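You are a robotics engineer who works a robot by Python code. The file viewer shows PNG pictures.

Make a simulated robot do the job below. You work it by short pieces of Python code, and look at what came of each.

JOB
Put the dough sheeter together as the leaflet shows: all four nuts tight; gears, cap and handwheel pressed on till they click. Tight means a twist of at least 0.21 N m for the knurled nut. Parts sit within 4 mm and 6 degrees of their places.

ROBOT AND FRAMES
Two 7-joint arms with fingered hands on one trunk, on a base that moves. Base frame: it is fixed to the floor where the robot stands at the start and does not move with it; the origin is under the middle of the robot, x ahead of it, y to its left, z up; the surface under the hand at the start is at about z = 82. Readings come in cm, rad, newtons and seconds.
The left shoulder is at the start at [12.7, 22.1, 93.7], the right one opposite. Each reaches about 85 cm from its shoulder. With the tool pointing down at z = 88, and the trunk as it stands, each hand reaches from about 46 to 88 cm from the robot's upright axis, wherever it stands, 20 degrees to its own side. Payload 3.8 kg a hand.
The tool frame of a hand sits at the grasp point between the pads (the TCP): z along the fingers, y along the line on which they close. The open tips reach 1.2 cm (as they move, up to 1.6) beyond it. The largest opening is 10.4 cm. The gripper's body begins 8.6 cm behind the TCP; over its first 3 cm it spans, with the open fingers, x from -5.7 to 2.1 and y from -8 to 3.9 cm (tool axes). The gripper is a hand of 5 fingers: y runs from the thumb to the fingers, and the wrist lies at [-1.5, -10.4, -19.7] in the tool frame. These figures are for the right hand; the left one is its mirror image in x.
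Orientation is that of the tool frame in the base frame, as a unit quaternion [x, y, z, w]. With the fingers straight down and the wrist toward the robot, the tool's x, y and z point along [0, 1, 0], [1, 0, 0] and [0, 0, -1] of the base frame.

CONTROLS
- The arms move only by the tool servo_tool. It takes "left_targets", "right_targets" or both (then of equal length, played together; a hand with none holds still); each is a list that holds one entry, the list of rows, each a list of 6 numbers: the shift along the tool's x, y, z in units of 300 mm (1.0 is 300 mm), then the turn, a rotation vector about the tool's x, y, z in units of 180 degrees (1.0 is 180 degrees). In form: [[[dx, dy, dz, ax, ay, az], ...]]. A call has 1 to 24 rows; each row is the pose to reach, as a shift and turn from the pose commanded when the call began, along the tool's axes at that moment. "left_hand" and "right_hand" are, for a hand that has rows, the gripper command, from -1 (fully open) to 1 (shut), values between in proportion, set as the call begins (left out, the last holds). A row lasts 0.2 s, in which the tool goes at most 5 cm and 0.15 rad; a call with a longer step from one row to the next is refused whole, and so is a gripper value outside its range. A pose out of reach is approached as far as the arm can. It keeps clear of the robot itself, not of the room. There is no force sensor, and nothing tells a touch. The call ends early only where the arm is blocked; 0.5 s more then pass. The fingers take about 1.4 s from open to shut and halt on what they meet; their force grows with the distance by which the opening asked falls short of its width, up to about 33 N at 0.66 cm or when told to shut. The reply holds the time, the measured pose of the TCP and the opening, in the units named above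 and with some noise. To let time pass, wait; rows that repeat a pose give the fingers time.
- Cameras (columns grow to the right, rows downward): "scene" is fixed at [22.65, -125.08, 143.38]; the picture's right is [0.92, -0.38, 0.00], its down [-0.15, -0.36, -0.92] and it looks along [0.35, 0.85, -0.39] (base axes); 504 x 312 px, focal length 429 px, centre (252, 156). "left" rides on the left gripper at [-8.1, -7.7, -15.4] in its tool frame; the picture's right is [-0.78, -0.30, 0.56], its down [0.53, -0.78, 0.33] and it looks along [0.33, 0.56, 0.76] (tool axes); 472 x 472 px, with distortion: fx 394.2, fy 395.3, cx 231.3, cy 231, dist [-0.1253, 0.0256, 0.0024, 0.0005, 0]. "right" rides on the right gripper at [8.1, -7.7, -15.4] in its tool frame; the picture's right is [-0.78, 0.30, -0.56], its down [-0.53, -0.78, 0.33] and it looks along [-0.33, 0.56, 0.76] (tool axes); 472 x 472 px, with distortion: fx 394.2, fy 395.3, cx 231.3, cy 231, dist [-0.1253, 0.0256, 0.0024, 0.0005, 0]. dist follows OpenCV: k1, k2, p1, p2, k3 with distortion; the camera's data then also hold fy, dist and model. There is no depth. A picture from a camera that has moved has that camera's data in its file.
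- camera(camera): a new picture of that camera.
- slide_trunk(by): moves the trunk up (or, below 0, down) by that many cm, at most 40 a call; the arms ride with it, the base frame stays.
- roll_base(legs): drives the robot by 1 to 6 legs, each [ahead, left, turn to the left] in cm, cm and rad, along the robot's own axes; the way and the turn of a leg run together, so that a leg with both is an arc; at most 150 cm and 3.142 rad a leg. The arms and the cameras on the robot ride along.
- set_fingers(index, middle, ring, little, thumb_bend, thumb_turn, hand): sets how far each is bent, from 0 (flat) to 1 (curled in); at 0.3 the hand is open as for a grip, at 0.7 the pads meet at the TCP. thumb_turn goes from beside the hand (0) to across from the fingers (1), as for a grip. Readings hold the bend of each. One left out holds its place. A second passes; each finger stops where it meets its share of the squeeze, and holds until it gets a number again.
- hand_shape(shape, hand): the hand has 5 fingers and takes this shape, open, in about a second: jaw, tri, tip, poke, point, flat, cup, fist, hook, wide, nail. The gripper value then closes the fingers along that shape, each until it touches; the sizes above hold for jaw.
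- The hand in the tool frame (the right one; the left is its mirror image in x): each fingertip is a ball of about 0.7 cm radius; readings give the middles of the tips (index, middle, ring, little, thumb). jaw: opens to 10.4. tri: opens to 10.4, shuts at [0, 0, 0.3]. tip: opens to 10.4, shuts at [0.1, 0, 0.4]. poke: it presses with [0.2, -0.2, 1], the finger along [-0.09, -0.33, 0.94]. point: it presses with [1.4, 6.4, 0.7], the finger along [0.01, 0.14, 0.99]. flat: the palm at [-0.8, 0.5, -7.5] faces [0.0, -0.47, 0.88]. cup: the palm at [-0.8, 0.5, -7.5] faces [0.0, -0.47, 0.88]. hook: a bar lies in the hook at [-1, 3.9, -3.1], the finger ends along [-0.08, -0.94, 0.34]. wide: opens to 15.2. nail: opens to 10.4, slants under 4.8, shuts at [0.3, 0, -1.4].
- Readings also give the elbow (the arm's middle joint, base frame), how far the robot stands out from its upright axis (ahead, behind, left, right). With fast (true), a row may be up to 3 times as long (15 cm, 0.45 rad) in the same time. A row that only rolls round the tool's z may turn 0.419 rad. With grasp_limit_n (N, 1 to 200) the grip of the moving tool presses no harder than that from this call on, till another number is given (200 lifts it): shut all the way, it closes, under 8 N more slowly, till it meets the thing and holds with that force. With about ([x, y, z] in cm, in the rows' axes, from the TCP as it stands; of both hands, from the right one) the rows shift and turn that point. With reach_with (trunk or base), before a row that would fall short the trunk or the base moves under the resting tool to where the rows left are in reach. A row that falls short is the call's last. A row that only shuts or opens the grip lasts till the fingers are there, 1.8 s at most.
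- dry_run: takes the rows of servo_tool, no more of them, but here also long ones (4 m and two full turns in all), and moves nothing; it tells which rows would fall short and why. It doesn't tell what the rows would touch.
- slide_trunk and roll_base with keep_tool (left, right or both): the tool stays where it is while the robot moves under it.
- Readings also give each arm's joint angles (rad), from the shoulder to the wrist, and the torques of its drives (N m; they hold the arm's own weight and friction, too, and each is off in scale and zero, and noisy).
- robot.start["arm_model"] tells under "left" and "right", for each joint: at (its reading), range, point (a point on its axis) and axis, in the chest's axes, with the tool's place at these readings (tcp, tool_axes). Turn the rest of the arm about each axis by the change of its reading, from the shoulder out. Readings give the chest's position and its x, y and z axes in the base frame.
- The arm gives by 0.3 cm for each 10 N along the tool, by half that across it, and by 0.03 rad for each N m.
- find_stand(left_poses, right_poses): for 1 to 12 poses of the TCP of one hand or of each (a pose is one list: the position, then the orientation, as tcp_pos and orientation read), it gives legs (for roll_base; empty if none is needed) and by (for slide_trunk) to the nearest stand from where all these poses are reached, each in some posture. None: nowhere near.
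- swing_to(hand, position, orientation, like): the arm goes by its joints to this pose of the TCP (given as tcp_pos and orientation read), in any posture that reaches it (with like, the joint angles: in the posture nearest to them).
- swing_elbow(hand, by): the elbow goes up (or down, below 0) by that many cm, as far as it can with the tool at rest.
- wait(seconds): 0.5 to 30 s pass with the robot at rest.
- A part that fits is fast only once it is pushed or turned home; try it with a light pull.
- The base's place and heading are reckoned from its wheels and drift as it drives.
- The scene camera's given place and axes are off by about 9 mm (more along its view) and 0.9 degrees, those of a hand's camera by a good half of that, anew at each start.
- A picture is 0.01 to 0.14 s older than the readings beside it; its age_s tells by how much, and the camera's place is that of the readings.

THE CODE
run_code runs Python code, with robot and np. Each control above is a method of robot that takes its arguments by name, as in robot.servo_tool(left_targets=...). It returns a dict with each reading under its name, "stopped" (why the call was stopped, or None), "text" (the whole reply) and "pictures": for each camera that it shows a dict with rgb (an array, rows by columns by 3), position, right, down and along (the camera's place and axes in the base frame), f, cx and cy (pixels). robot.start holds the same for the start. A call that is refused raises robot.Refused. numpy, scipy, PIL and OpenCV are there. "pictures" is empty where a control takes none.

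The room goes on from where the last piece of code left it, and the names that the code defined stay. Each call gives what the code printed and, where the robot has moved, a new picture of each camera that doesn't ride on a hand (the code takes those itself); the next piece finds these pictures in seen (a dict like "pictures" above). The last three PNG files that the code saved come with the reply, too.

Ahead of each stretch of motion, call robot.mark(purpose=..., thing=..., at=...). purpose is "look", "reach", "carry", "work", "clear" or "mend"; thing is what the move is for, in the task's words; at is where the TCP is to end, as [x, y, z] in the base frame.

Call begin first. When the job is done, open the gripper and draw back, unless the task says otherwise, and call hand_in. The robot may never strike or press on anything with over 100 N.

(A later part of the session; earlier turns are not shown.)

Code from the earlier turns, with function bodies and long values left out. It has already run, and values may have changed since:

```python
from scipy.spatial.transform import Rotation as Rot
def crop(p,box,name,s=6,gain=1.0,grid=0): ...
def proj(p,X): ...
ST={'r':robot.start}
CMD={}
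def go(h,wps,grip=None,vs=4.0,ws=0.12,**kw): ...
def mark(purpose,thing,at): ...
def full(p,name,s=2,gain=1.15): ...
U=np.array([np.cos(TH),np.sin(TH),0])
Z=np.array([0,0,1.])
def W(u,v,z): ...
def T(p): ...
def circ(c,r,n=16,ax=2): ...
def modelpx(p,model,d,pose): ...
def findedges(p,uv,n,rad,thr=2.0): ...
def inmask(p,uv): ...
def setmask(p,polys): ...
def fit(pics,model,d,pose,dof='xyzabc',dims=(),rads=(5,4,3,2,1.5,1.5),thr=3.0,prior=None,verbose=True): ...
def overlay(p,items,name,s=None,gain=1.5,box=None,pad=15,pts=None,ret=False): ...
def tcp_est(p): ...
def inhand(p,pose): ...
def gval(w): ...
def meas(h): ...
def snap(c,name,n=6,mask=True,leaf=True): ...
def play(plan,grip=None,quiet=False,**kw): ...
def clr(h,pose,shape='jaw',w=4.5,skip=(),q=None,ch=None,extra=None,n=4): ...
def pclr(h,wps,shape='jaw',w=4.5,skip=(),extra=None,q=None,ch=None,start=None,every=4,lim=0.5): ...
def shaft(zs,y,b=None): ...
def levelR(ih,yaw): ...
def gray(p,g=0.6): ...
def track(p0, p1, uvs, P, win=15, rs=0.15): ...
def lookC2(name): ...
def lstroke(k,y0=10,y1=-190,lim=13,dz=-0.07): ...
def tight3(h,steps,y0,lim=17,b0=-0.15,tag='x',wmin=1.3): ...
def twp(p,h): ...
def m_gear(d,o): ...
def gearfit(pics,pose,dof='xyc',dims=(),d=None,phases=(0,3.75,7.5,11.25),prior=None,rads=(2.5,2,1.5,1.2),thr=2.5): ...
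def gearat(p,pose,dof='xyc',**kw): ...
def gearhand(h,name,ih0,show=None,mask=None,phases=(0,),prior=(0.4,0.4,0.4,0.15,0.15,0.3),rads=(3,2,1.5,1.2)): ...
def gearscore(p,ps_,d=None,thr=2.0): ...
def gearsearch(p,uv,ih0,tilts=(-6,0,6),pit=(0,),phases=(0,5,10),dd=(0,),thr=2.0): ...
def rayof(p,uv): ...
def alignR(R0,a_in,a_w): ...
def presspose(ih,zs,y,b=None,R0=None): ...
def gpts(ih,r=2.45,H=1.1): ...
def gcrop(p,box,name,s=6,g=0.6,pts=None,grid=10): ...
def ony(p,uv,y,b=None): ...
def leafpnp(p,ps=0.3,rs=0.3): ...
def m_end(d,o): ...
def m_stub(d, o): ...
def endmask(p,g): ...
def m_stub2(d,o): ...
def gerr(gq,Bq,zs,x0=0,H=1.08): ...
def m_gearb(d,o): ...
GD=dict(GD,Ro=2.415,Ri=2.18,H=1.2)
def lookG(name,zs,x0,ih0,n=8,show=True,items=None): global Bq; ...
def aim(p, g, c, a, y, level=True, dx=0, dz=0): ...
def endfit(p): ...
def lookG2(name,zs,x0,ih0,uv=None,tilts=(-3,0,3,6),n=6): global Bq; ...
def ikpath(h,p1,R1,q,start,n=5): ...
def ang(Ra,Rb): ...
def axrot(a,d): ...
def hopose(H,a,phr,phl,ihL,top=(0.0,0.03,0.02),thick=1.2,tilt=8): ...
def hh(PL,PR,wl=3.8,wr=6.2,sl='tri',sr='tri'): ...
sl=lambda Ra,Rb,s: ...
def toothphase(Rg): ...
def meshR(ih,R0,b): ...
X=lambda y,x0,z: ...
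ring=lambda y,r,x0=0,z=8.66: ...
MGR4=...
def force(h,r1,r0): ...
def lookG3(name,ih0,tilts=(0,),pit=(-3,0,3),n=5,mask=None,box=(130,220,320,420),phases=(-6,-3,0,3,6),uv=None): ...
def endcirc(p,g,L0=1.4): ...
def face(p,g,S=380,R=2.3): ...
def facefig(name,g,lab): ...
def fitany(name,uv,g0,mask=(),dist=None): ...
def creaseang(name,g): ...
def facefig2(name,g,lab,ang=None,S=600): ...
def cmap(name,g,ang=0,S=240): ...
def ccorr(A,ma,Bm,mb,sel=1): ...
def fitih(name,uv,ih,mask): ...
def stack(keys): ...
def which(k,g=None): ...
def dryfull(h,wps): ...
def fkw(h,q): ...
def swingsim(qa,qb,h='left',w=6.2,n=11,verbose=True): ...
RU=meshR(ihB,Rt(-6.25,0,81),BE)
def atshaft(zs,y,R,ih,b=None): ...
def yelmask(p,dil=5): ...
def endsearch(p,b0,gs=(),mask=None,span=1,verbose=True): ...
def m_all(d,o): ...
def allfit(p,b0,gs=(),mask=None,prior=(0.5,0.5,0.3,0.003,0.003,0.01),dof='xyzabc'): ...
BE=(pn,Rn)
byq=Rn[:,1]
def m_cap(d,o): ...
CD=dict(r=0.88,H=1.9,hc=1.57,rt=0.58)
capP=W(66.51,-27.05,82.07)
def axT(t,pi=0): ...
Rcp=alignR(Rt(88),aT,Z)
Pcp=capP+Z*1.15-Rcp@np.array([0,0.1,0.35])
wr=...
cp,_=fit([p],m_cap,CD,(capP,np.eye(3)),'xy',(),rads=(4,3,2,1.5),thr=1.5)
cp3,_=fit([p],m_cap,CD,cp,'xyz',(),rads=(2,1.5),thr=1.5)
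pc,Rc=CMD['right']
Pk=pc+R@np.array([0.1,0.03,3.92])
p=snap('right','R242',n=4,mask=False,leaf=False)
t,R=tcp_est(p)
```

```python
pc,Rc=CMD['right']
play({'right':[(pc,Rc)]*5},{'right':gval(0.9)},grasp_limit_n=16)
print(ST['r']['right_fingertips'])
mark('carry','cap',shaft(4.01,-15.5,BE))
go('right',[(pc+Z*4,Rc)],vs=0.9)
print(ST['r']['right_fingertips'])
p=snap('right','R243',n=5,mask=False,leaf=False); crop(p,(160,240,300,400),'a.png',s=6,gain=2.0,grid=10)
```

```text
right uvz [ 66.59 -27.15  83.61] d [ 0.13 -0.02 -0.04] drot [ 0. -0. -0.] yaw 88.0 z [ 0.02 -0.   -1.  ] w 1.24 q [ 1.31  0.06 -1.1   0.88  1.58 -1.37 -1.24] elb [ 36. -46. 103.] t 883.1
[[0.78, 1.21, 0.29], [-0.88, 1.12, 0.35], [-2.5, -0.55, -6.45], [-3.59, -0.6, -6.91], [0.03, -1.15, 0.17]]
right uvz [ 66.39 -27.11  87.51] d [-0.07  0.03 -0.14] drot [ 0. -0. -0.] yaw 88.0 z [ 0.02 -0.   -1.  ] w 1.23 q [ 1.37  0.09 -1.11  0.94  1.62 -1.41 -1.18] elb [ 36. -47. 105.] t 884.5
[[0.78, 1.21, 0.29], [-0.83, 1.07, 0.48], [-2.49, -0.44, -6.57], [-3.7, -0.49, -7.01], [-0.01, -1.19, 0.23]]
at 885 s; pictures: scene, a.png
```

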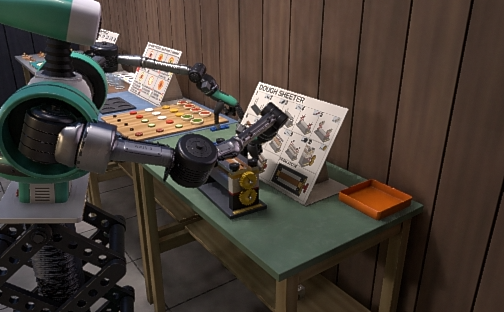

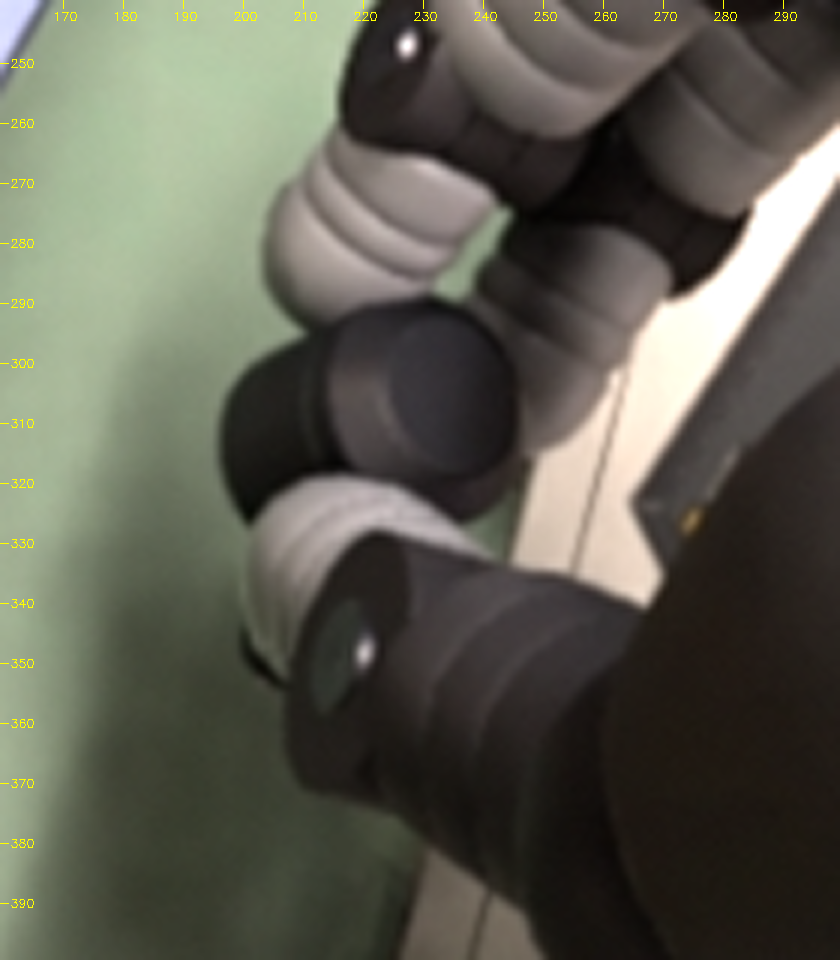

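```python
MCAP=[[(199,326),(206,320),(216,317),(228,319),(238,326),(246,332),(262,340),(262,400),(195,400)]]
print(MGR4[:1])
t,R=tcp_est(p); setmask(p,MCAP)
def capfit(p,ih0,tilts=(0,),verbose=True,prior=(0.3,0.3,0.3,0.2,0.2,0.001)):
    t,R=tcp_est(p); res=[]
    for a_ in tilts:
      for b_ in tilts:
        Ri=Rot.from_euler('xy',[a_,b_],degrees=True).as_matrix()@ih0[1]; mid=ih0[0]+ih0[1][:,2]*1.1; P=mid-Ri[:,2]*1.1
        ps_,_=fit([p],m_cap,CD,(t+R@P,R@Ri),'xyzabc',(),rads=(4,3,2,1.5,1.2),thr=1.2,prior=(0.3,0.3,0.3,0.2,0.2,0.2),verbose=False)
        uv,n,vis=modelpx(p,m_cap,CD,ps_); off,ok,g_=findedges(p,uv,n,1.5,1.2); ok&=vis&~inmask(p,uv); sc=(np.exp(-off[ok]**2/0.15)*np.clip(g_[ok]/5,0,1)).sum(); res.append((sc,ps_))
    res.sort(key=lambda x:-x[0])
    if verbose:
        for sc,ps_ in res[:3]: ih=inhand(p,ps_); print(round(sc,1),'open end',ih[0].round(2),'axis',ih[1][:,2].round(3),'mid',(ih[0]+ih[1][:,2]*1.1).round(2))
    return res[0][1],inhand(p,res[0][1])
cp,ihC=capfit(p,(np.array([0,0.1,1.55]),R.T@np.eye(3)),tilts=(-10,0,10))
overlay(p,[(m_cap,CD,cp)],'a.png',gain=2.4,box=(185,275,260,345),s=12)
```

```text
[array([[472, 140],
       [330, 150],
       [260, 165],
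       [208, 240],
       [216, 262],
       [226, 276],
       [240, 280],
       [243, 297],
       [256, 300],
       [310, 290],
       [268, 345],
       [256, 366],
       [232, 362],
       [210, 345],
       [188, 357],
       [168, 405],
       [200, 450],
       [472, 472]])]
25.4 open end [0.07 0.08 1.36] axis [ 0.022  0.073 -0.997] mid [0.09 0.16 0.26]
25.4 open end [0.07 0.08 1.35] axis [ 0.022  0.072 -0.997] mid [0.09 0.16 0.26]
24.9 open end [0.05 0.1  1.39] axis [ 0.02   0.073 -0.997] mid [0.07 0.18 0.3 ]
at 885 s; pictures: a.png
```

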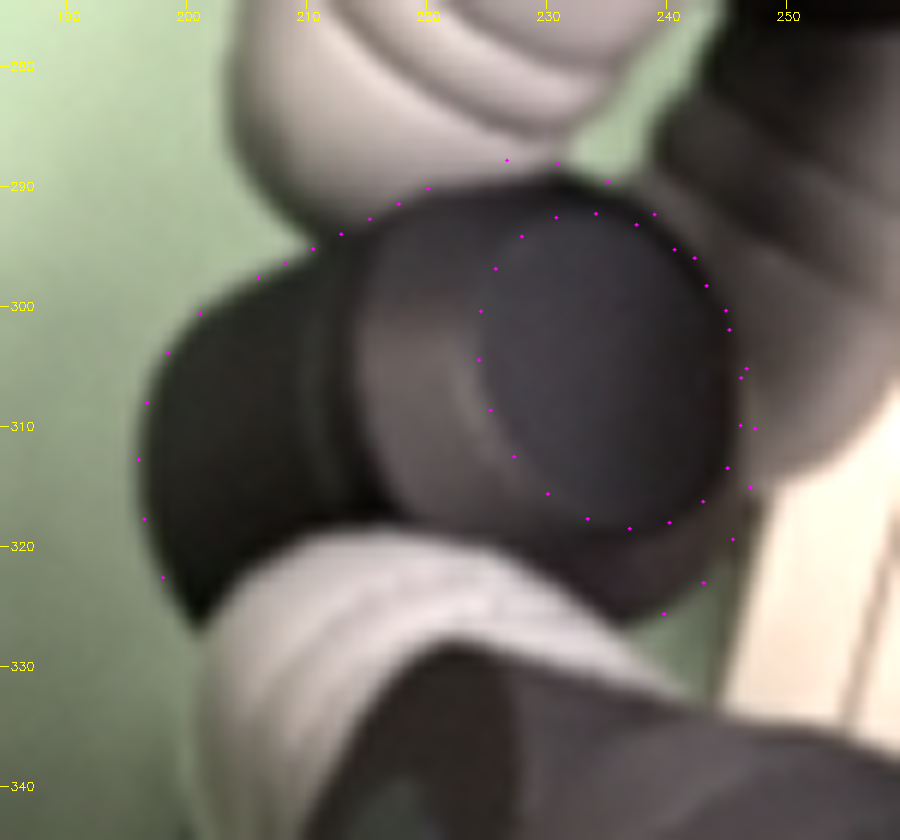

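```python
ihC=(np.array([0.04,0.09,1.39]),ihC[1])
Rpr=axrot(byq,88)@alignR(RU,ihC[1][:,2],-byq)
PC=atshaft(4.01,-15.2,Rpr,ihC)
Rc=CMD['right'][1]; pc=CMD['right'][0]
Rm=sl(sl(Rc,RU,0.7),sl(Rc,axrot(byq,60)@RU,0.6),0.8)
for R_ in (Rm,): print(np.degrees(Rot.from_matrix(Rc.T@R_).magnitude()),np.degrees(Rot.from_matrix(Rpr.T@R_).magnitude()),T(R_[:,2]).round(2),T(R_[:,1]).round(2))
wr=[(pc+Z*6+U*0.3,Rc),(W(67,-32,102),sl(Rc,Rm,0.15)),(W(61,-45,104),Rm),(W(55.5,-50,95),sl(Rm,Rpr,0.75)),(PC[0]-byq*2+Z*1.0,Rpr),PC]
dryfull('right',wr)
q=pclr('right',wr,shape='tri',w=1.3,every=3,lim=1.5)
print(clr('right',atshaft(4.01,-12.0,Rpr,ihC),'tri',1.3,(),q,None,None,5))
print(T(Rpr[:,0]),T(Rpr[:,1]),T(Rpr[:,2]))
```

```text
92.01335241761979 94.85793965047762 [-0.46  0.72 -0.52] [ 0.89  0.38 -0.27]
16 every row is in reach
right 
[ 66.5 -27.1  89.1] [(3.9, 'barB', 'palm'), (3.9, 'nLB', 'palm'), (4.2, 'stack', 'finger')] e 0.000 jm 0.48
[ 66.8 -27.1  93.6] [(4.6, 'nLB', 'finger'), (4.8, 'barB', 'finger'), (4.8, 'stack', 'finger')] e 0.000 jm 0.47
[ 66.9 -30.1  98.7] [(6.3, 'barB', 'tip'), (7.9, 'nLB', 'finger'), (8.2, 'leaflet', 'curled')] e 0.000 jm 0.42
[ 66.7 -32.7 102.1] [(8.4, 'barB', 'tip'), (9.4, 'nRB', 'tip'), (9.5, 'leaflet', 'curled')] e 0.000 jm 0.34
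[ 65.7 -34.9 102.4] [(7.8, 'nRB', 'tip'), (8.0, 'barB', 'tip'), (8.6, 'rods', 'tip')] e 0.000 jm 0.32
[ 64.7 -37.1 102.8] [(6.6, 'nRB', 'tip'), (7.3, 'rods', 'tip'), (7.7, 'barB', 'tip')] e 0.000 jm 0.31
[ 63.7 -39.2 103.1] [(6.1, 'nRB', 'tip'), (6.6, 'rods', 'tip'), (7.6, 'barB', 'tip')] e 0.000 jm 0.31
[ 62.7 -41.4 103.4] [(6.2, 'nRB', 'tip'), (6.7, 'rods', 'tip'), (7.7, 'barB', 'tip')] e 0.000 jm 0.32
[ 61.7 -43.6 103.8] [(6.5, 'nRB', 'tip'), (7.1, 'rods', 'tip'), (7.6, 'barB', 'tip')] e 0.000 jm 0.34
[ 60.7 -45.3 103.4] [(6.4, 'nRB', 'tip'), (7.1, 'rods', 'tip'), (7.4, 'barB', 'tip')] e 0.000 jm 0.36
[ 59.6 -46.2 101.8] [(5.4, 'nRB', 'tip'), (6.2, 'barB', 'tip'), (6.3, 'rods', 'tip')] e 0.000 jm 0.38
[ 58.6 -47.2 100.1] [(5.1, 'nRB', 'tip'), (5.8, 'barB', 'tip'), (6.0, 'rods', 'tip')] e 0.000 jm 0.39
[ 57.6 -48.1  98.4] [(5.4, 'nRB', 'tip'), (5.7, 'wood', 'tip'), (5.8, 'barB', 'tip')] e 0.000 jm 0.40
[ 56.5 -49.1  96.7] [(5.0, 'wood', 'tip'), (6.4, 'nRB', 'tip'), (6.6, 'barB', 'tip')] e 0.000 jm 0.41
[ 55.5 -50.   95. ] [(5.3, 'wood', 'tip'), (7.4, 'gA', 'tip'), (7.4, 'steel', 'tip')] e 0.000 jm 0.42
[ 55.  -49.2  91.9] [(4.1, 'wood', 'tip'), (4.9, 'steel', 'tip'), (5.6, 'table', 'finger')] e 0.000 jm 0.47
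[ 54.6 -48.4  88.8] [(2.5, 'table', 'finger'), (3.5, 'steel', 'tip'), (3.7, 'wood', 'tip')] e 0.000 jm 0.52
[ 54.8 -46.4  87.8] [(1.5, 'table', 'finger'), (1.6, 'steel', 'tip'), (2.7, 'wood', 'tip')] e 0.000 jm 0.57
q [ 1.1   0.87 -1.05  1.35  2.04 -1.44  1.62]
([(-0.4, 'gA', 'tip'), (0.2, 'steel', 'tip'), (1.1, 'stack', 'tip'), (1.5, 'table', 'finger'), (1.6, 'wood', 'thumb')], array([ 1.08549014,  0.85723717, -1.05989019,  1.42850159,  2.02332657,
       -1.38195461,  1.69362819]), np.float64(4.275279508531785e-05))
[ 0.99381166 -0.10915082 -0.02060284] [-0.02844573 -0.07079113 -0.99708548] [ 0.1073742   0.99150124 -0.07345793]
at 885 s; pictures: scene
```

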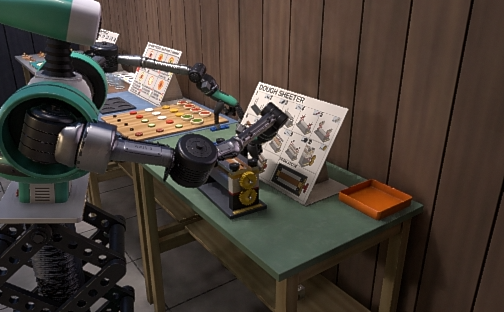

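```python
go('right',wr[:-1]+[PC],vs=2.6,ws=0.13)
p=snap('right','R244',n=5,mask=False,leaf=False); full(p,'b.png',gain=1.6); crop(p,(130,230,290,400),'a.png',s=6,gain=2.2,grid=10); print(ST['r']['right_fingertips'])
```

```text
right uvz [ 54.42 -46.22  87.52] d [-0.33  0.16 -0.25] drot [-0.  -0.3 -0. ] yaw -108.2 z [ 0.11  0.99 -0.07] w 1.19 q [ 1.09  0.88 -1.05  1.37  2.04 -1.42  1.63] elb [ 18. -63. 103.] t 892.0
[[0.87, 1.08, 0.26], [-1.03, 1.09, 0.22], [-2.49, -0.44, -6.57], [-3.7, -0.49, -7.01], [-0.12, -1.2, 0.22]]
at 892 s; pictures: scene, b.png, a.png
```

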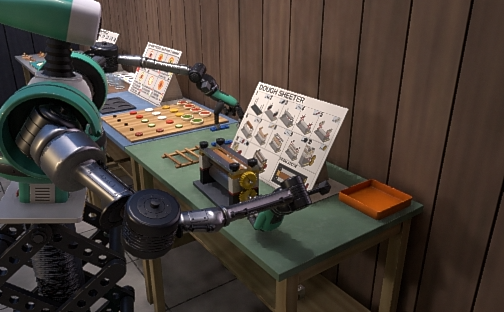

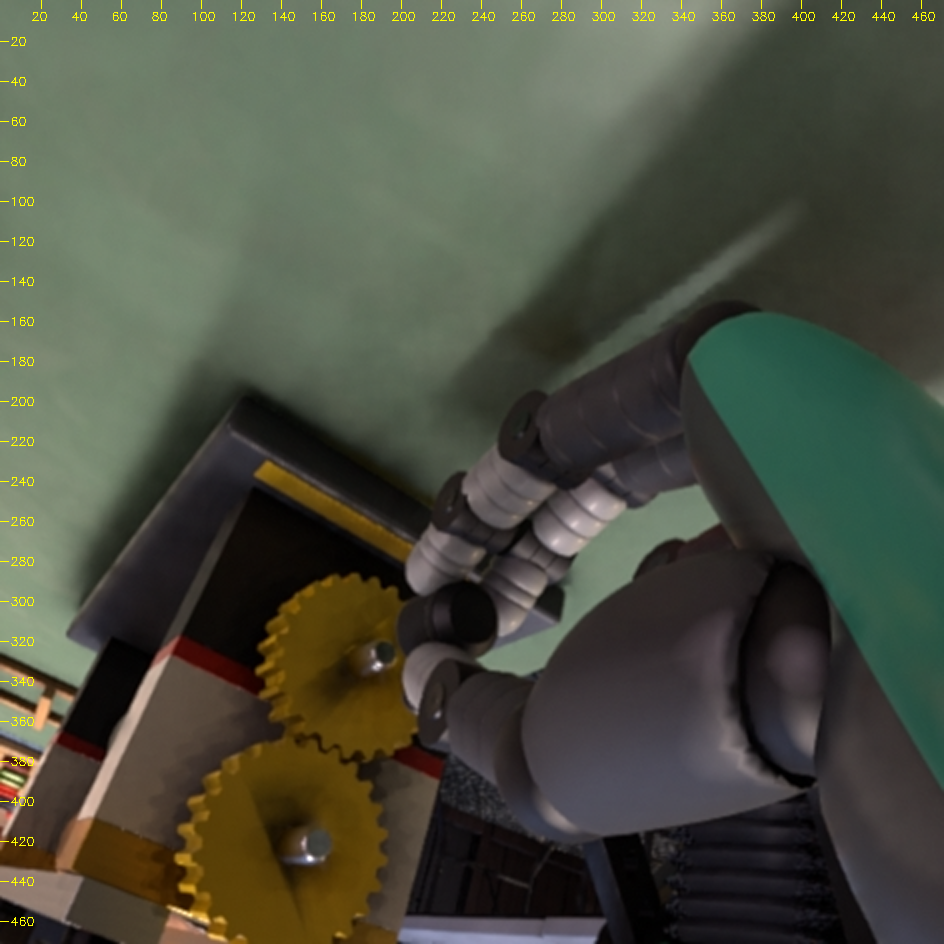

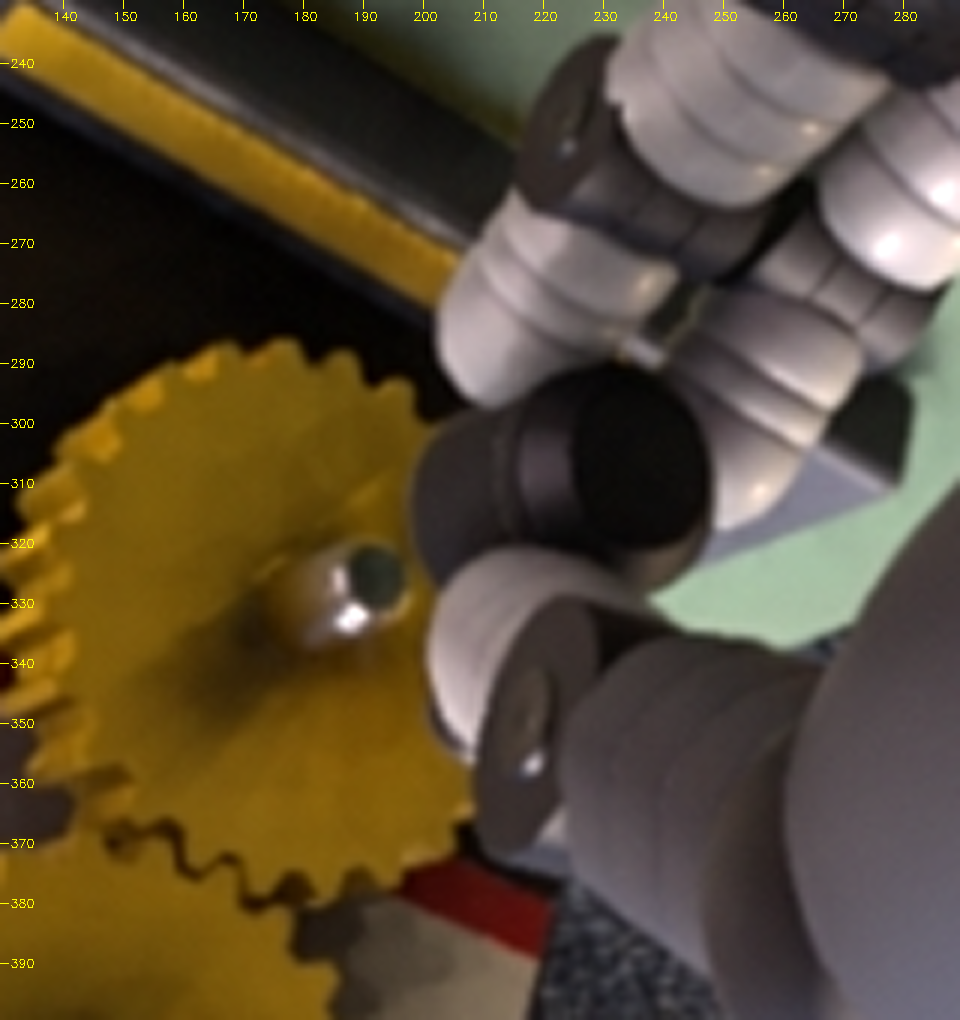

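```python
MCAP=[[(200,329),(206,322),(216,319),(228,321),(238,328),(246,333),(262,340),(262,400),(206,400),(206,362),(199,350)]]
MCAPG=MCAP+[[(196,300),(202,280),(260,270),(260,340),(196,335)]]
def m_two(d,o):
    # both gears in the sheeter's frame, plus the two stub ends
    E=[];vis=[]
    for (pos,Rg) in d['G']:
        e,v=m_gear(GD,Rg.T@(o-pos)); E.append(np.c_[pos+e[:,:3]@Rg.T,e[:,3:]@Rg.T]); vis.append(v)
        e=circ((0,0,1.23),0.29,12); E.append(np.c_[pos+e[:,:3]@Rg.T,e[:,3:]@Rg.T]); vis.append(np.ones(12,bool))
    return np.vstack(E),np.concatenate(vis)
def gR_(ph):
    a_=np.radians(ph); x=np.array([np.sin(a_),0,np.cos(a_)]); z=np.array([0,-1.,0]); return np.c_[x,np.cross(z,x),z]
TW=dict(G=[(np.array([-0.04,-12.3,4.01]),gR_(4.95)),(np.array([0.0,-12.3,8.66]),gR_(4.55))])
def twofit(p,b0,mask,span=0.25):
    setmask(p,mask); res=[]
    for dx in (-span,0,span):
        for dz in (-span,0,span):
            b,_=fit([p],m_two,TW,(b0[0]+b0[1]@np.array([dx,0,dz]),b0[1]),'xyz',(),rads=(3,2,1.5),thr=1.2,prior=(0.5,0.5,0.5,1,1,1),verbose=False)
            uv,n,vis=modelpx(p,m_two,TW,b); off,ok,g_=findedges(p,uv,n,1.5,1.2); ok&=vis&~inmask(p,uv); res.append(((np.exp(-off[ok]**2/0.15)*np.clip(g_[ok]/8,0,1)).sum(),b))
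    res.sort(key=lambda x:-x[0]); sc,b=res[0]
    b,_=fit([p],m_two,TW,b,'xyzabc',(),rads=(1.5,1.2),thr=1.2,prior=(0.5,0.5,0.5,0.003,0.003,0.003),verbose=False)
    print('two score %.0f'%sc,'d lower',(BE[1].T@(shaft(4.01,-13.5,b)-shaft(4.01,-13.5,BE))).round(2),'rot',np.degrees(Rot.from_matrix(BE[1].T@b[1]).as_rotvec()).round(2)); return b
def perr(ps,b,zs,x0=0.0,L=1.3):
    a=b[1].T@ps[1][:,2]; c=b[1].T@(ps[0]-b[0])-np.array([x0,0,zs]); print('mouth',c.round(3),'back',(c+a*L).round(3),'axis',a.round(3)); return c,a
b2=twofit(p,BE,MCAPG)
setmask(p,MCAP); cp,ih=capfit(p,ihC,tilts=(-4,0,4)); c,a=perr(cp,b2,4.01,-0.04)
overlay(p,[(m_cap,CD,cp),(m_two,TW,b2)],'a.png',gain=2.4,box=(85,275,265,470),s=5)
overlay(p,[(m_cap,CD,cp),(m_two,TW,b2)],'b.png',gain=2.8,box=(170,275,260,350),s=11)
```

```text
two score 81 d lower [ 0.03 -0.09  0.07] rot [-0.58  0.36 -0.49]
24.6 open end [-0.07  0.15  1.39] axis [ 0.052 -0.009 -0.999] mid [-0.01  0.14  0.29]
24.1 open end [-0.06  0.16  1.38] axis [ 0.049 -0.014 -0.999] mid [-0.01  0.14  0.28]
23.8 open end [-0.06  0.14  1.35] axis [ 0.055 -0.009 -0.998] mid [0.   0.13 0.26]
mouth [ -0.288 -15.023  -0.363] back [ -0.239 -16.318  -0.269] axis [ 0.038 -0.997  0.073]
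at 892 s; pictures: a.png, b.png
```

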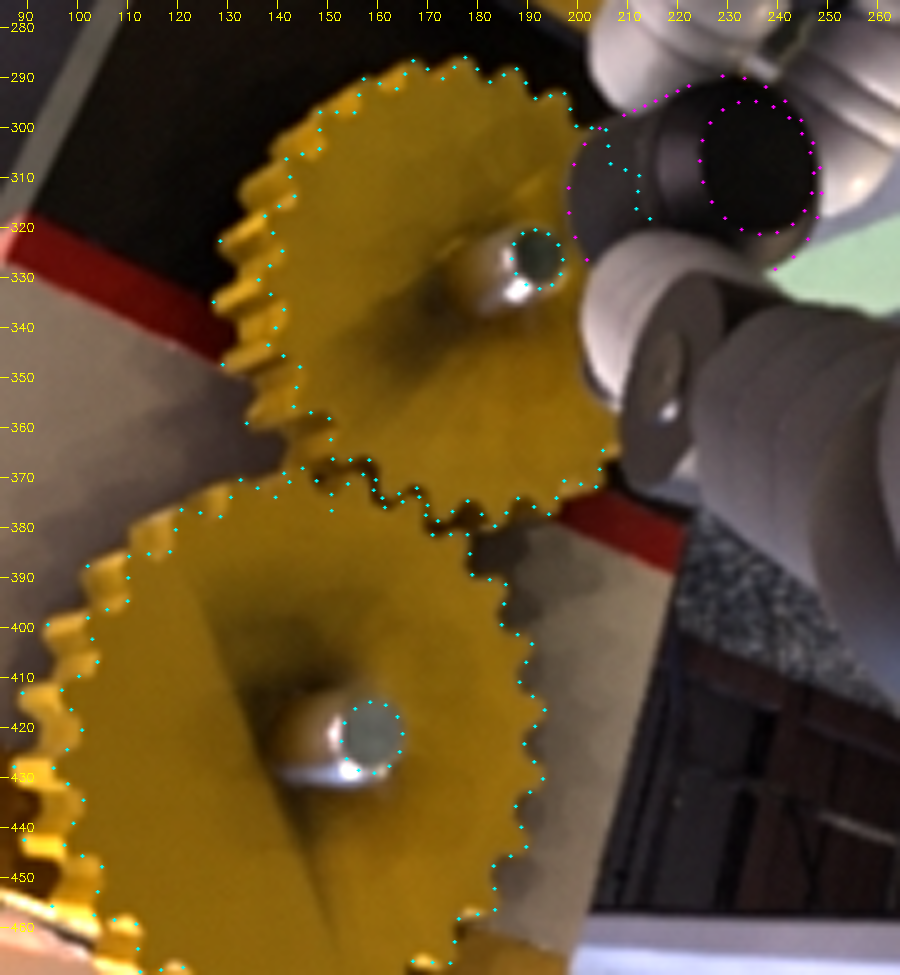

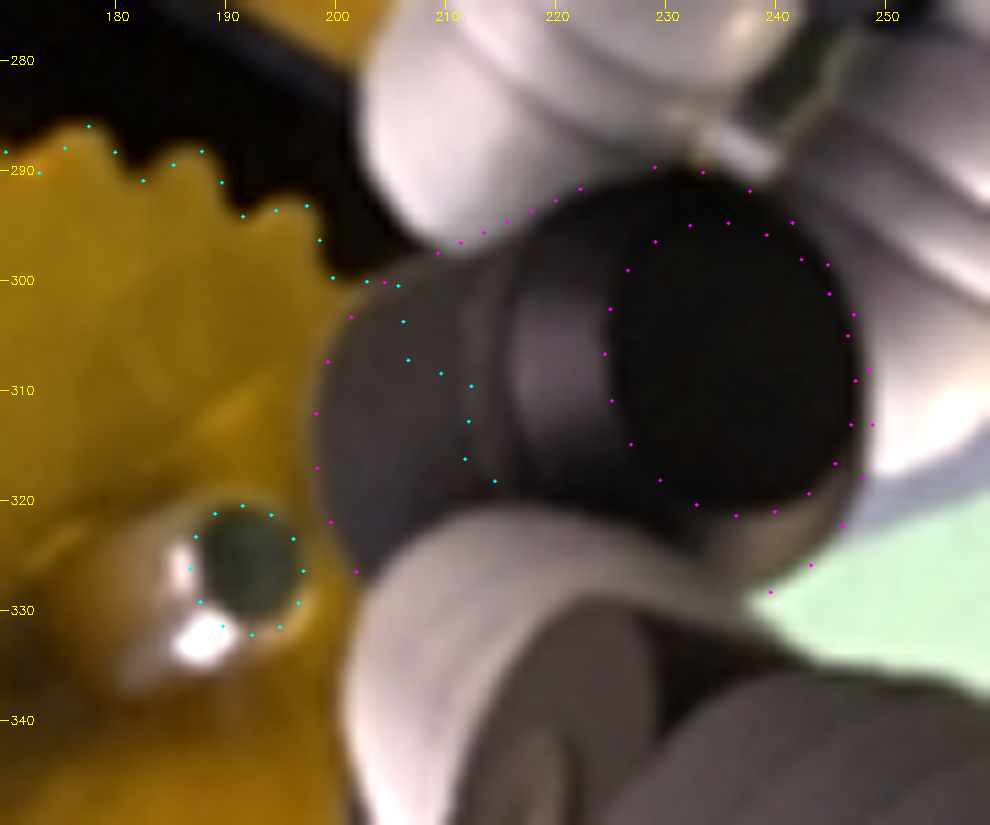

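```python
Bq=b2
P1=aim(p,cp,c,a,-13.88,level=True,dx=0,dz=0.03)
print(BE[1].T@(P1[0]-CMD['right'][0]), clr('right',(P1[0]+byq*1.8,P1[1]),'tri',1.3,('gA',),np.array(ST['r']['right_joint angles']),None,None,4)[0])
mark('work','cap',P1[0]+byq*1.8)
go('right',[P1],vs=0.45,ws=0.03)
def lookC(name,ih0,tilts=(-3,0,3),n=5):
    p=snap('right',name,n=n,mask=False,leaf=False)
    print('w',ST['r']['right_gripper_width'],'dev',(BE[1].T@(meas('right')[0]-CMD['right'][0])).round(2),ST['r']['right_fingertips'][:2],ST['r']['right_fingertips'][4])
    mk=MCAP+[[(195,296),(200,275),(240,225),(472,100),(472,472),(262,420),(196,340)]]
    b2=twofit(p,BE,mk); setmask(p,MCAP); cp,ih=capfit(p,ih0,tilts=tilts); c,a=perr(cp,b2,4.01,-0.04)
    overlay(p,[(m_cap,CD,cp),(m_two,TW,b2)],'a.png',gain=2.8,box=(135,260,275,400),s=7); return p,b2,cp,ih,c,a
p,b2,cp,ih,c,a=lookC('R245',ih); rd0=ST['r']
```

```text
[0.24700033 1.12869561 0.27921063] [(-0.2, 'steel', 'tip'), (1.4, 'stack', 'tip'), (1.5, 'table', 'finger'), (1.8, 'wood', 'tip')]
right uvz [ 55.2  -45.31  87.84] d [ 0.1  -0.04 -0.21] drot [-0.   0.  -0.2] yaw -183.6 z [ 0.15  0.99 -0.  ] w 1.19 q [ 1.05  0.87 -1.03  1.37  2.1  -1.39  1.64] elb [ 18. -63. 102.] t 893.0
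w 1.19 dev [ 0.11 -0.03 -0.21] [[0.87, 1.08, 0.26], [-1.03, 1.09, 0.22]] [-0.12, -1.2, 0.22]
two score 82 d lower [ 0.14 -0.09  0.06] rot [-0.03  0.05 -0.18]
21.0 open end [0.03 0.02 1.2 ] axis [ 0.051  0.009 -0.999] mid [0.09 0.03 0.1 ]
20.4 open end [0.03 0.03 1.2 ] axis [ 0.052  0.006 -0.999] mid [0.09 0.04 0.1 ]
20.1 open end [0.03 0.01 1.19] axis [ 0.052  0.014 -0.999] mid [0.09 0.03 0.1 ]
mouth [  0.302 -14.256   0.252] back [  0.295 -15.556   0.242] axis [-0.006 -1.    -0.008]
at 893 s; pictures: scene, a.png
```

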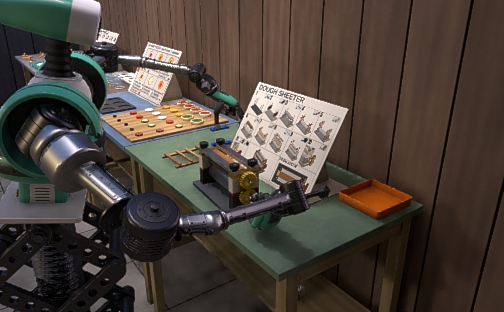

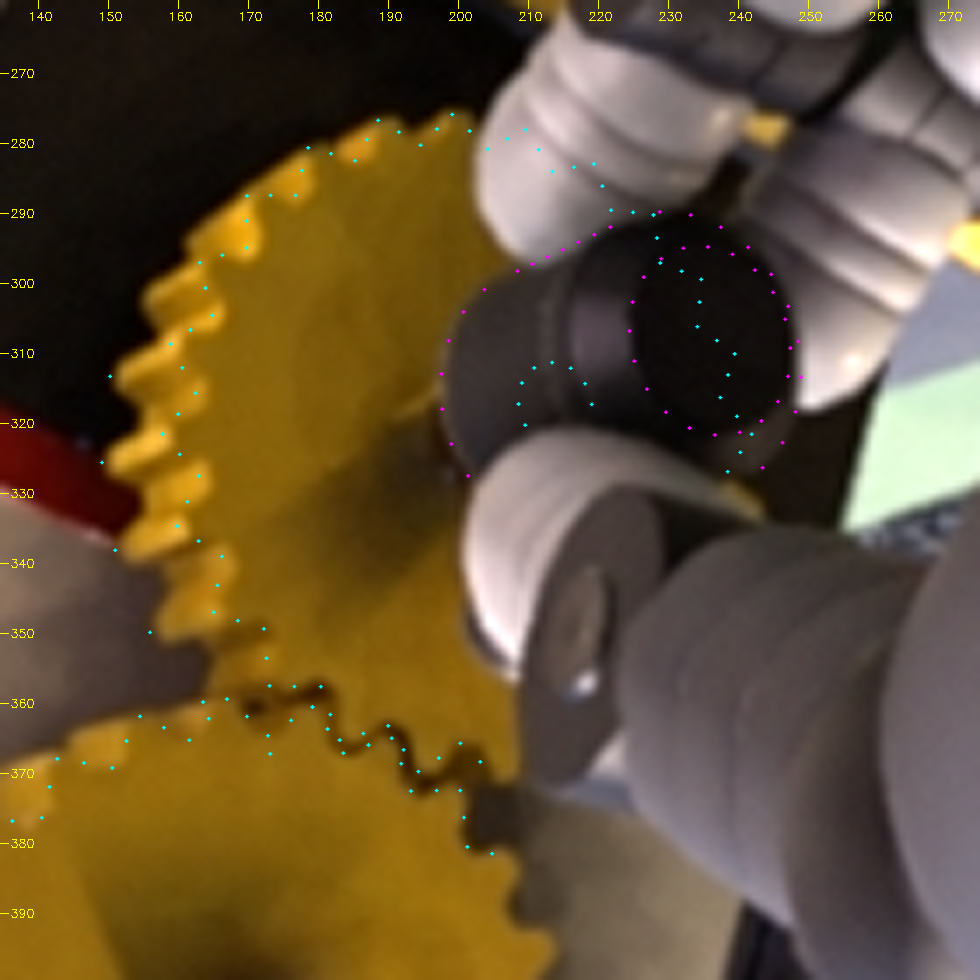

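```python
def capdepth(p,cp,mid_y=0.12,mid_x=0.01):
    # slide along the viewing ray so that the cap's middle lies where the three fingertips centre it
    t,R=tcp_est(p); ray=cp[0]+cp[1][:,2]*1.1-np.array(p['position']); ray/=np.linalg.norm(ray); r=R.T@ray; m=R.T@(cp[0]+cp[1][:,2]*1.1-t)
    k=((np.array([mid_x,mid_y])-m[:2])@r[:2])/(r[:2]@r[:2]); return (cp[0]+ray*k,cp[1])
cp=capdepth(p,cp); print(inhand(p,cp)[0].round(2)); c,a=perr(cp,b2,4.01,-0.04)
pc,Rc=CMD['right']
go('right',[(pc+BE[1]@np.array([-c[0],-13.8-c[1],-c[2]+0.02]),Rc)],vs=0.2)
p,b2,cp,ih,c,a=lookC('R246',ih); cp=capdepth(p,cp); c,a=perr(cp,b2,4.01,-0.04)
```

```text
[-0.06  0.1   1.37]
mouth [  0.223 -14.086   0.177] back [  0.215 -15.386   0.167] axis [-0.006 -1.    -0.008]
right uvz [ 54.86 -45.05  87.73] d [-0.04 -0.08 -0.16] drot [-0.1  0.2 -0. ] yaw -181.2 z [ 0.15  0.99 -0.  ] w 1.19 q [ 1.05  0.88 -1.03  1.39  2.09 -1.38  1.64] elb [ 18. -63. 102.] t 893.8
w 1.19 dev [-0.03 -0.08 -0.16] [[0.87, 1.08, 0.26], [-1.03, 1.09, 0.22]] [-0.12, -1.2, 0.22]
two score 79 d lower [0.06 0.03 0.03] rot [-0.1   0.09 -0.03]
23.1 open end [-0.07  0.16  1.37] axis [ 0.052 -0.023 -0.998] mid [-0.01  0.14  0.27]
20.0 open end [-0.07  0.14  1.35] axis [ 0.058 -0.014 -0.998] mid [-0.    0.12  0.25]
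18.9 open end [-0.08  0.13  1.36] axis [ 0.06  -0.009 -0.998] mid [-0.01  0.12  0.26]
mouth [  0.024 -13.861  -0.047] back [  0.016 -15.161  -0.019] axis [-0.006 -1.     0.022]
mouth [  0.044 -13.904  -0.029] back [  0.036 -15.204   0.   ] axis [-0.006 -1.     0.022]
at 894 s; pictures: scene, a.png
```

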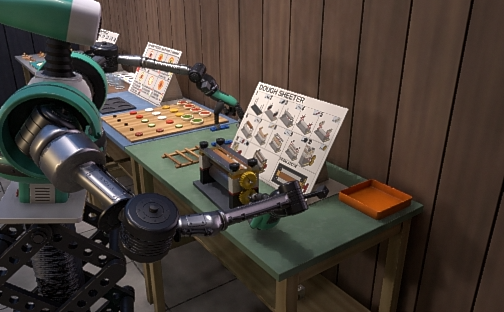

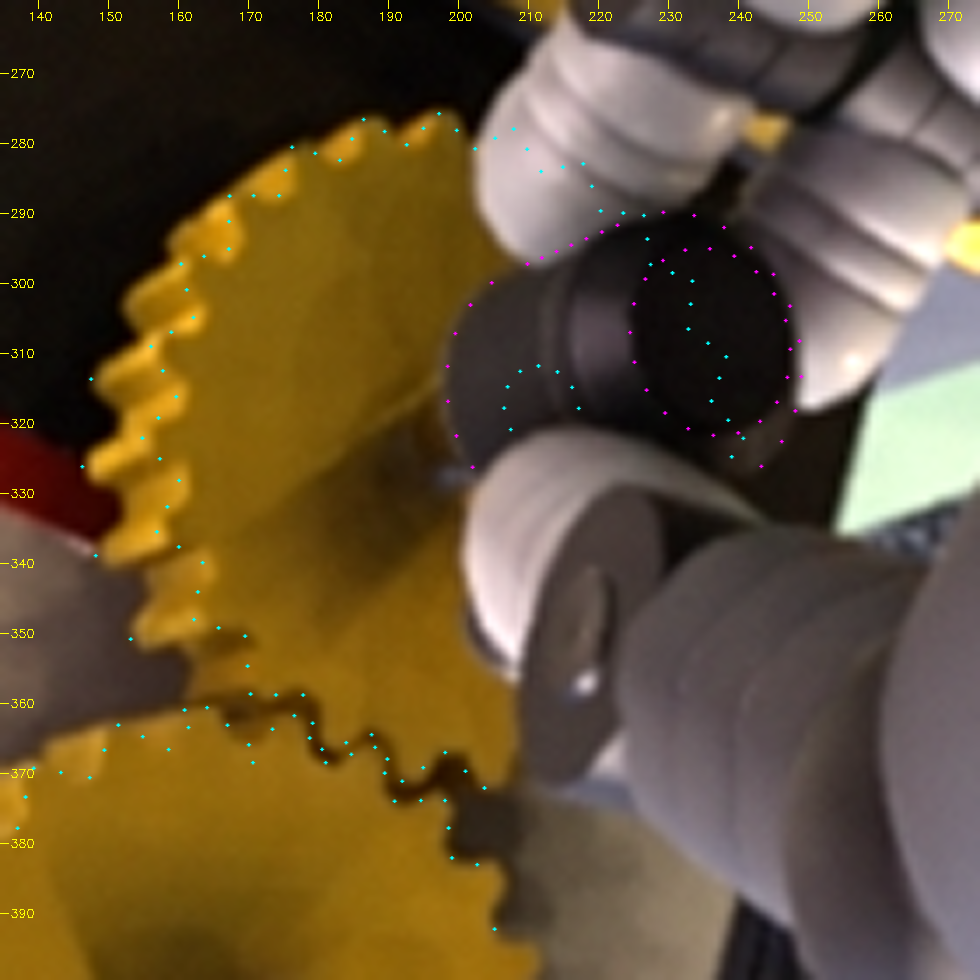

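```python
pc,Rc=CMD['right']; rd0=ST['r']
go('right',[(pc+BE[1]@np.array([-0.03,1.05,0.05]),Rc)],vs=0.22)
print('F',force('right',ST['r'],rd0))
p,b2,cp,ih,c,a=lookC('R247',ih); cp=capdepth(p,cp); c,a=perr(cp,b2,4.01,-0.04)
```

```text
right uvz [ 54.85 -44.02  87.76] d [-0.11 -0.1  -0.18] drot [-0.1  0.  -0.2] yaw -180.1 z [ 0.15  0.99 -0.  ] w 1.19 q [ 1.04  0.88 -1.03  1.42  2.09 -1.36  1.66] elb [ 18. -63. 102.] t 895.0
F [-0.   1.1  1.5]
w 1.19 dev [-0.1  -0.11 -0.18] [[0.87, 1.08, 0.26], [-1.03, 1.09, 0.22]] [-0.12, -1.2, 0.22]
two score 77 d lower [ 0.14 -0.1   0.03] rot [-0.11  0.29 -0.31]
22.9 open end [-0.04  0.23  1.36] axis [ 0.035 -0.046 -0.998] mid [-0.01  0.18  0.27]
22.7 open end [-0.05  0.23  1.38] axis [ 0.035 -0.044 -0.998] mid [-0.01  0.18  0.28]
22.7 open end [-0.04  0.21  1.36] axis [ 0.036 -0.043 -0.998] mid [-0.    0.17  0.26]
mouth [-4.0000e-03 -1.2788e+01 -1.8000e-02] back [ -0.029 -14.086   0.043] axis [-0.019 -0.999  0.047]
mouth [  0.029 -12.858   0.014] back [ 4.0000e-03 -1.4157e+01  7.4000e-02] axis [-0.019 -0.999  0.047]
at 895 s; pictures: scene, a.png
```

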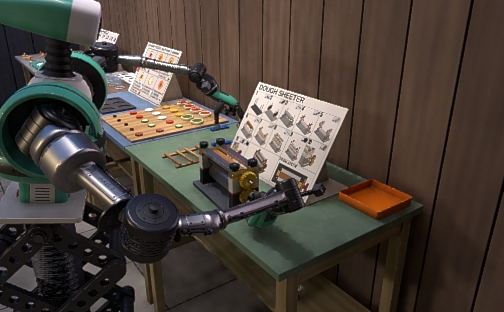

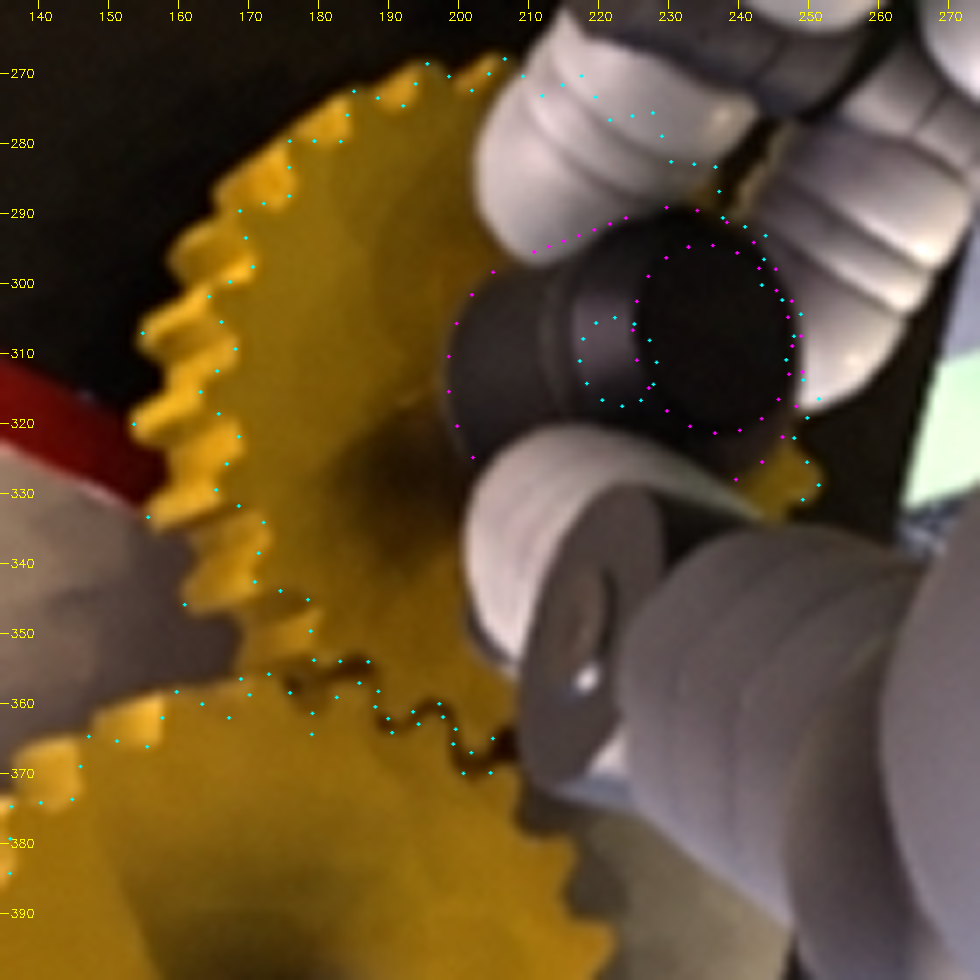

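```python
pc,Rc=CMD['right']; rd0=ST['r']
go('right',[(pc+byq*1.5,Rc),(pc+byq*1.5,Rc)],vs=0.25)
dv=(BE[1].T@(meas('right')[0]-CMD['right'][0])); print('F',force('right',ST['r'],rd0),'dev',dv.round(2),ST['r']['right_fingertips'])
p1=snap('right','R248',n=2,mask=False,leaf=False)
go('right',[(pc+byq*0.85,Rc)],vs=0.35)
print('F',force('right',ST['r'],rd0))
p,b2,cp,ih,c,a=lookC('R249',ih); cp=capdepth(p,cp); c,a=perr(cp,b2,4.01,-0.04)
crop(p1,(135,260,275,400),'b.png',s=7,gain=2.8,grid=10)
```

```text
right uvz [ 55.07 -43.06  87.72] d [-0.02 -0.63 -0.22] drot [-0.5  0.1 -0.3] yaw -168.4 z [ 0.15  0.99 -0.01] w 1.36 q [ 1.03  0.88 -1.03  1.45  2.07 -1.34  1.69] elb [ 18. -63. 102.] t 896.5
F [-1.3  8.3  1.9] dev [ 0.04 -0.63 -0.22] [[0.87, 1.08, 0.26], [-0.74, 1.26, 0.4], [-2.49, -0.44, -6.57], [-3.7, -0.49, -7.01], [-0.26, -1.18, 0.12]]
right uvz [ 55.1  -43.11  87.76] d [ 0.07 -0.03 -0.18] drot [-0.3 -0.2 -0. ] yaw -171.0 z [ 0.15  0.99 -0.01] w 1.33 q [ 1.04  0.87 -1.03  1.44  2.08 -1.35  1.68] elb [ 18. -63. 102.] t 897.2
F [-0.4  1.1  3. ]
w 1.33 dev [ 0.07 -0.02 -0.18] [[0.87, 1.08, 0.26], [-0.74, 1.26, 0.4]] [-0.16, -1.26, 0.15]
two score 57 d lower [0.18 0.15 0.1 ] rot [ 0.03  0.09 -0.01]
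21.2 open end [0.01 0.09 1.19] axis [ 0.057  0.001 -0.998] mid [0.08 0.09 0.09]
21.1 open end [0.02 0.09 1.18] axis [ 0.058  0.002 -0.998] mid [0.08 0.09 0.08]
20.8 open end [0.   0.11 1.2 ] axis [ 0.057 -0.001 -0.998] mid [0.07 0.11 0.1 ]
mouth [  0.025 -12.224   0.038] back [  0.022 -13.524   0.042] axis [-0.003 -1.     0.003]
mouth [-2.1000e-02 -1.2124e+01 -7.0000e-03] back [-2.4000e-02 -1.3424e+01 -3.0000e-03] axis [-0.003 -1.     0.003]
at 897 s; pictures: scene, a.png, b.png
```

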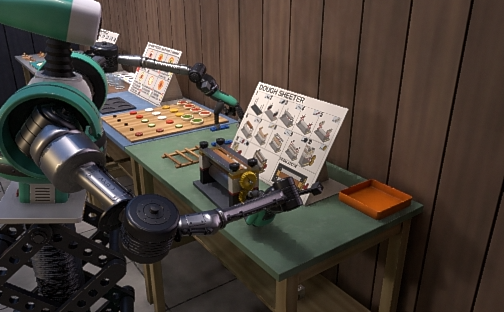

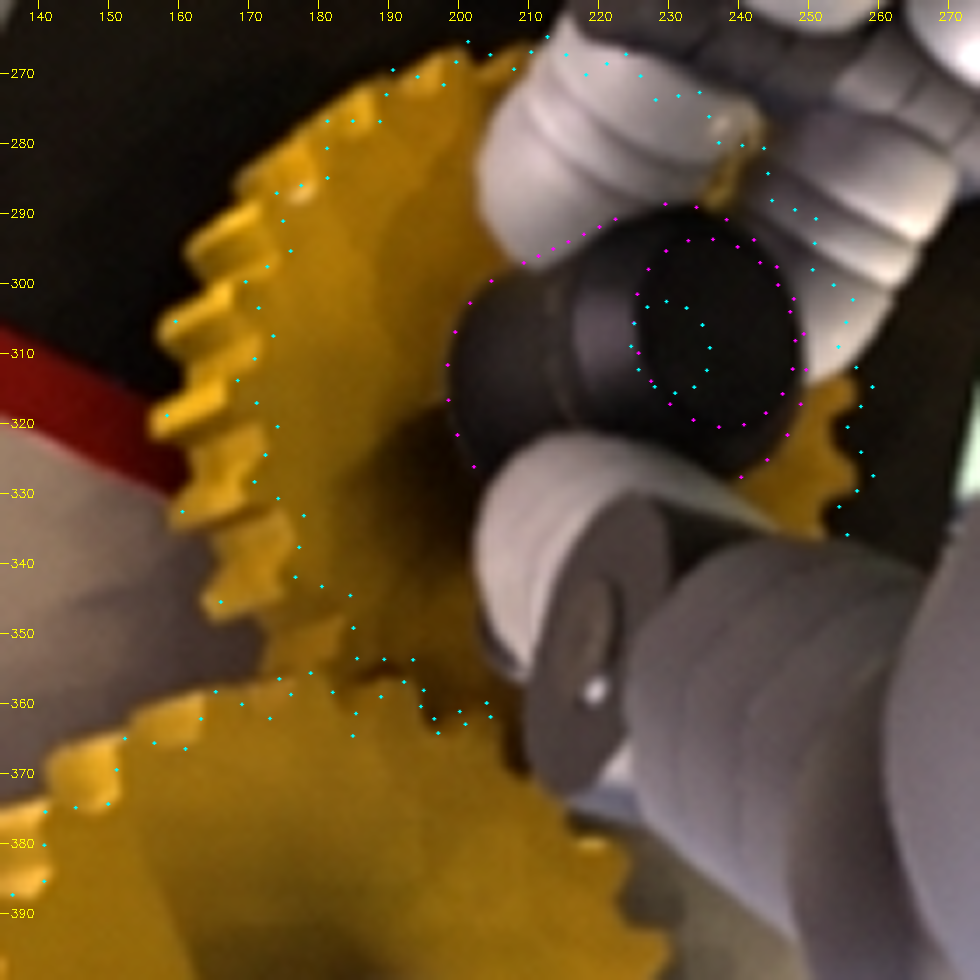

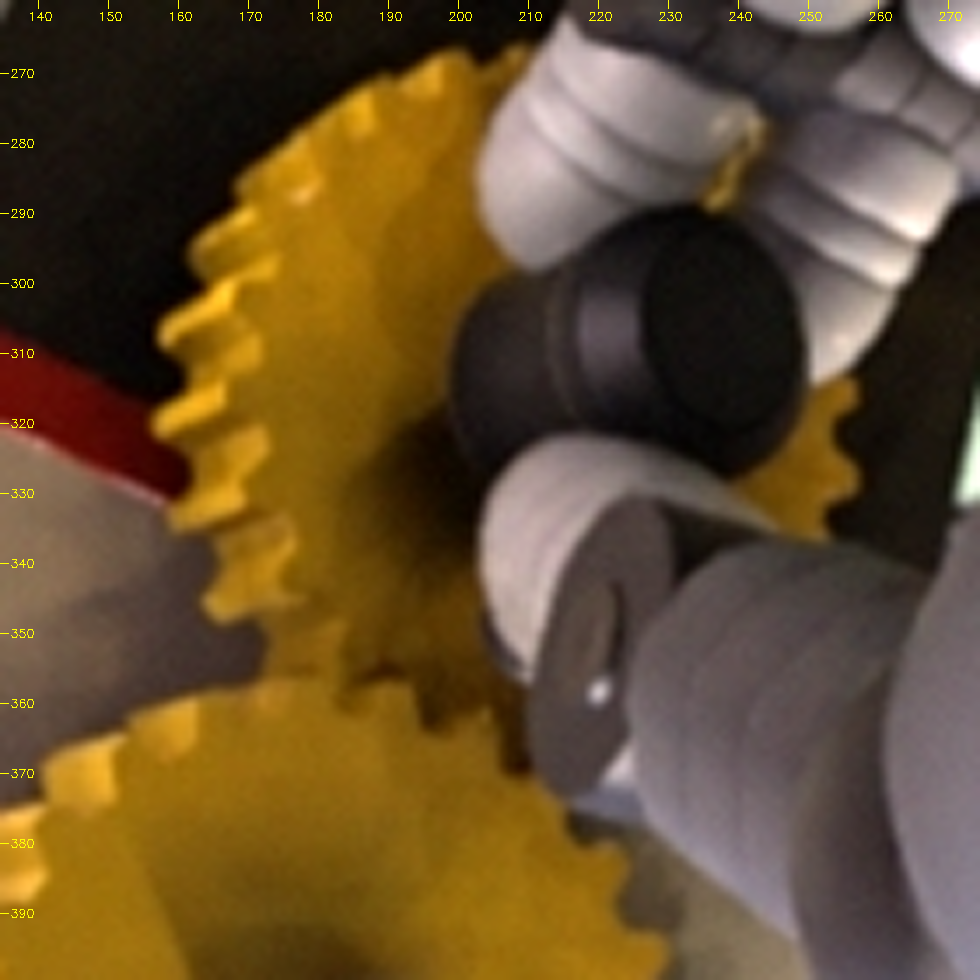

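```python
pc,Rc=CMD['right']; pH=pc.copy(); rd1=ST['r']
go('right',[(pc-byq*0.85,Rc)],vs=0.22)
dv=(BE[1].T@(meas('right')[0]-CMD['right'][0])); print('F',force('right',ST['r'],rd0),force('right',ST['r'],rd1),'dev',dv.round(2),ST['r']['right_fingertips'])
p2=snap('right','R250',n=3,mask=False,leaf=False)
crop(p2,(135,260,275,400),'b.png',s=7,gain=2.8,grid=10)
```

```text
right uvz [ 54.97 -43.52  87.88] d [ 0.01  0.41 -0.06] drot [-0.1  0.   0.1] yaw -180.0 z [ 0.14  0.99 -0.  ] w 1.29 q [ 1.04  0.87 -1.03  1.42  2.08 -1.36  1.67] elb [ 18. -63. 102.] t 898.3
F [ 0.4 -8.3  2.1] [ 0.8 -9.5 -0.9] dev [-0.03  0.41 -0.06] [[0.87, 1.08, 0.26], [-0.74, 1.26, 0.4], [-2.49, -0.44, -6.57], [-3.7, -0.49, -7.01], [-0.16, -1.26, 0.15]]
at 898 s; pictures: scene, b.png
```

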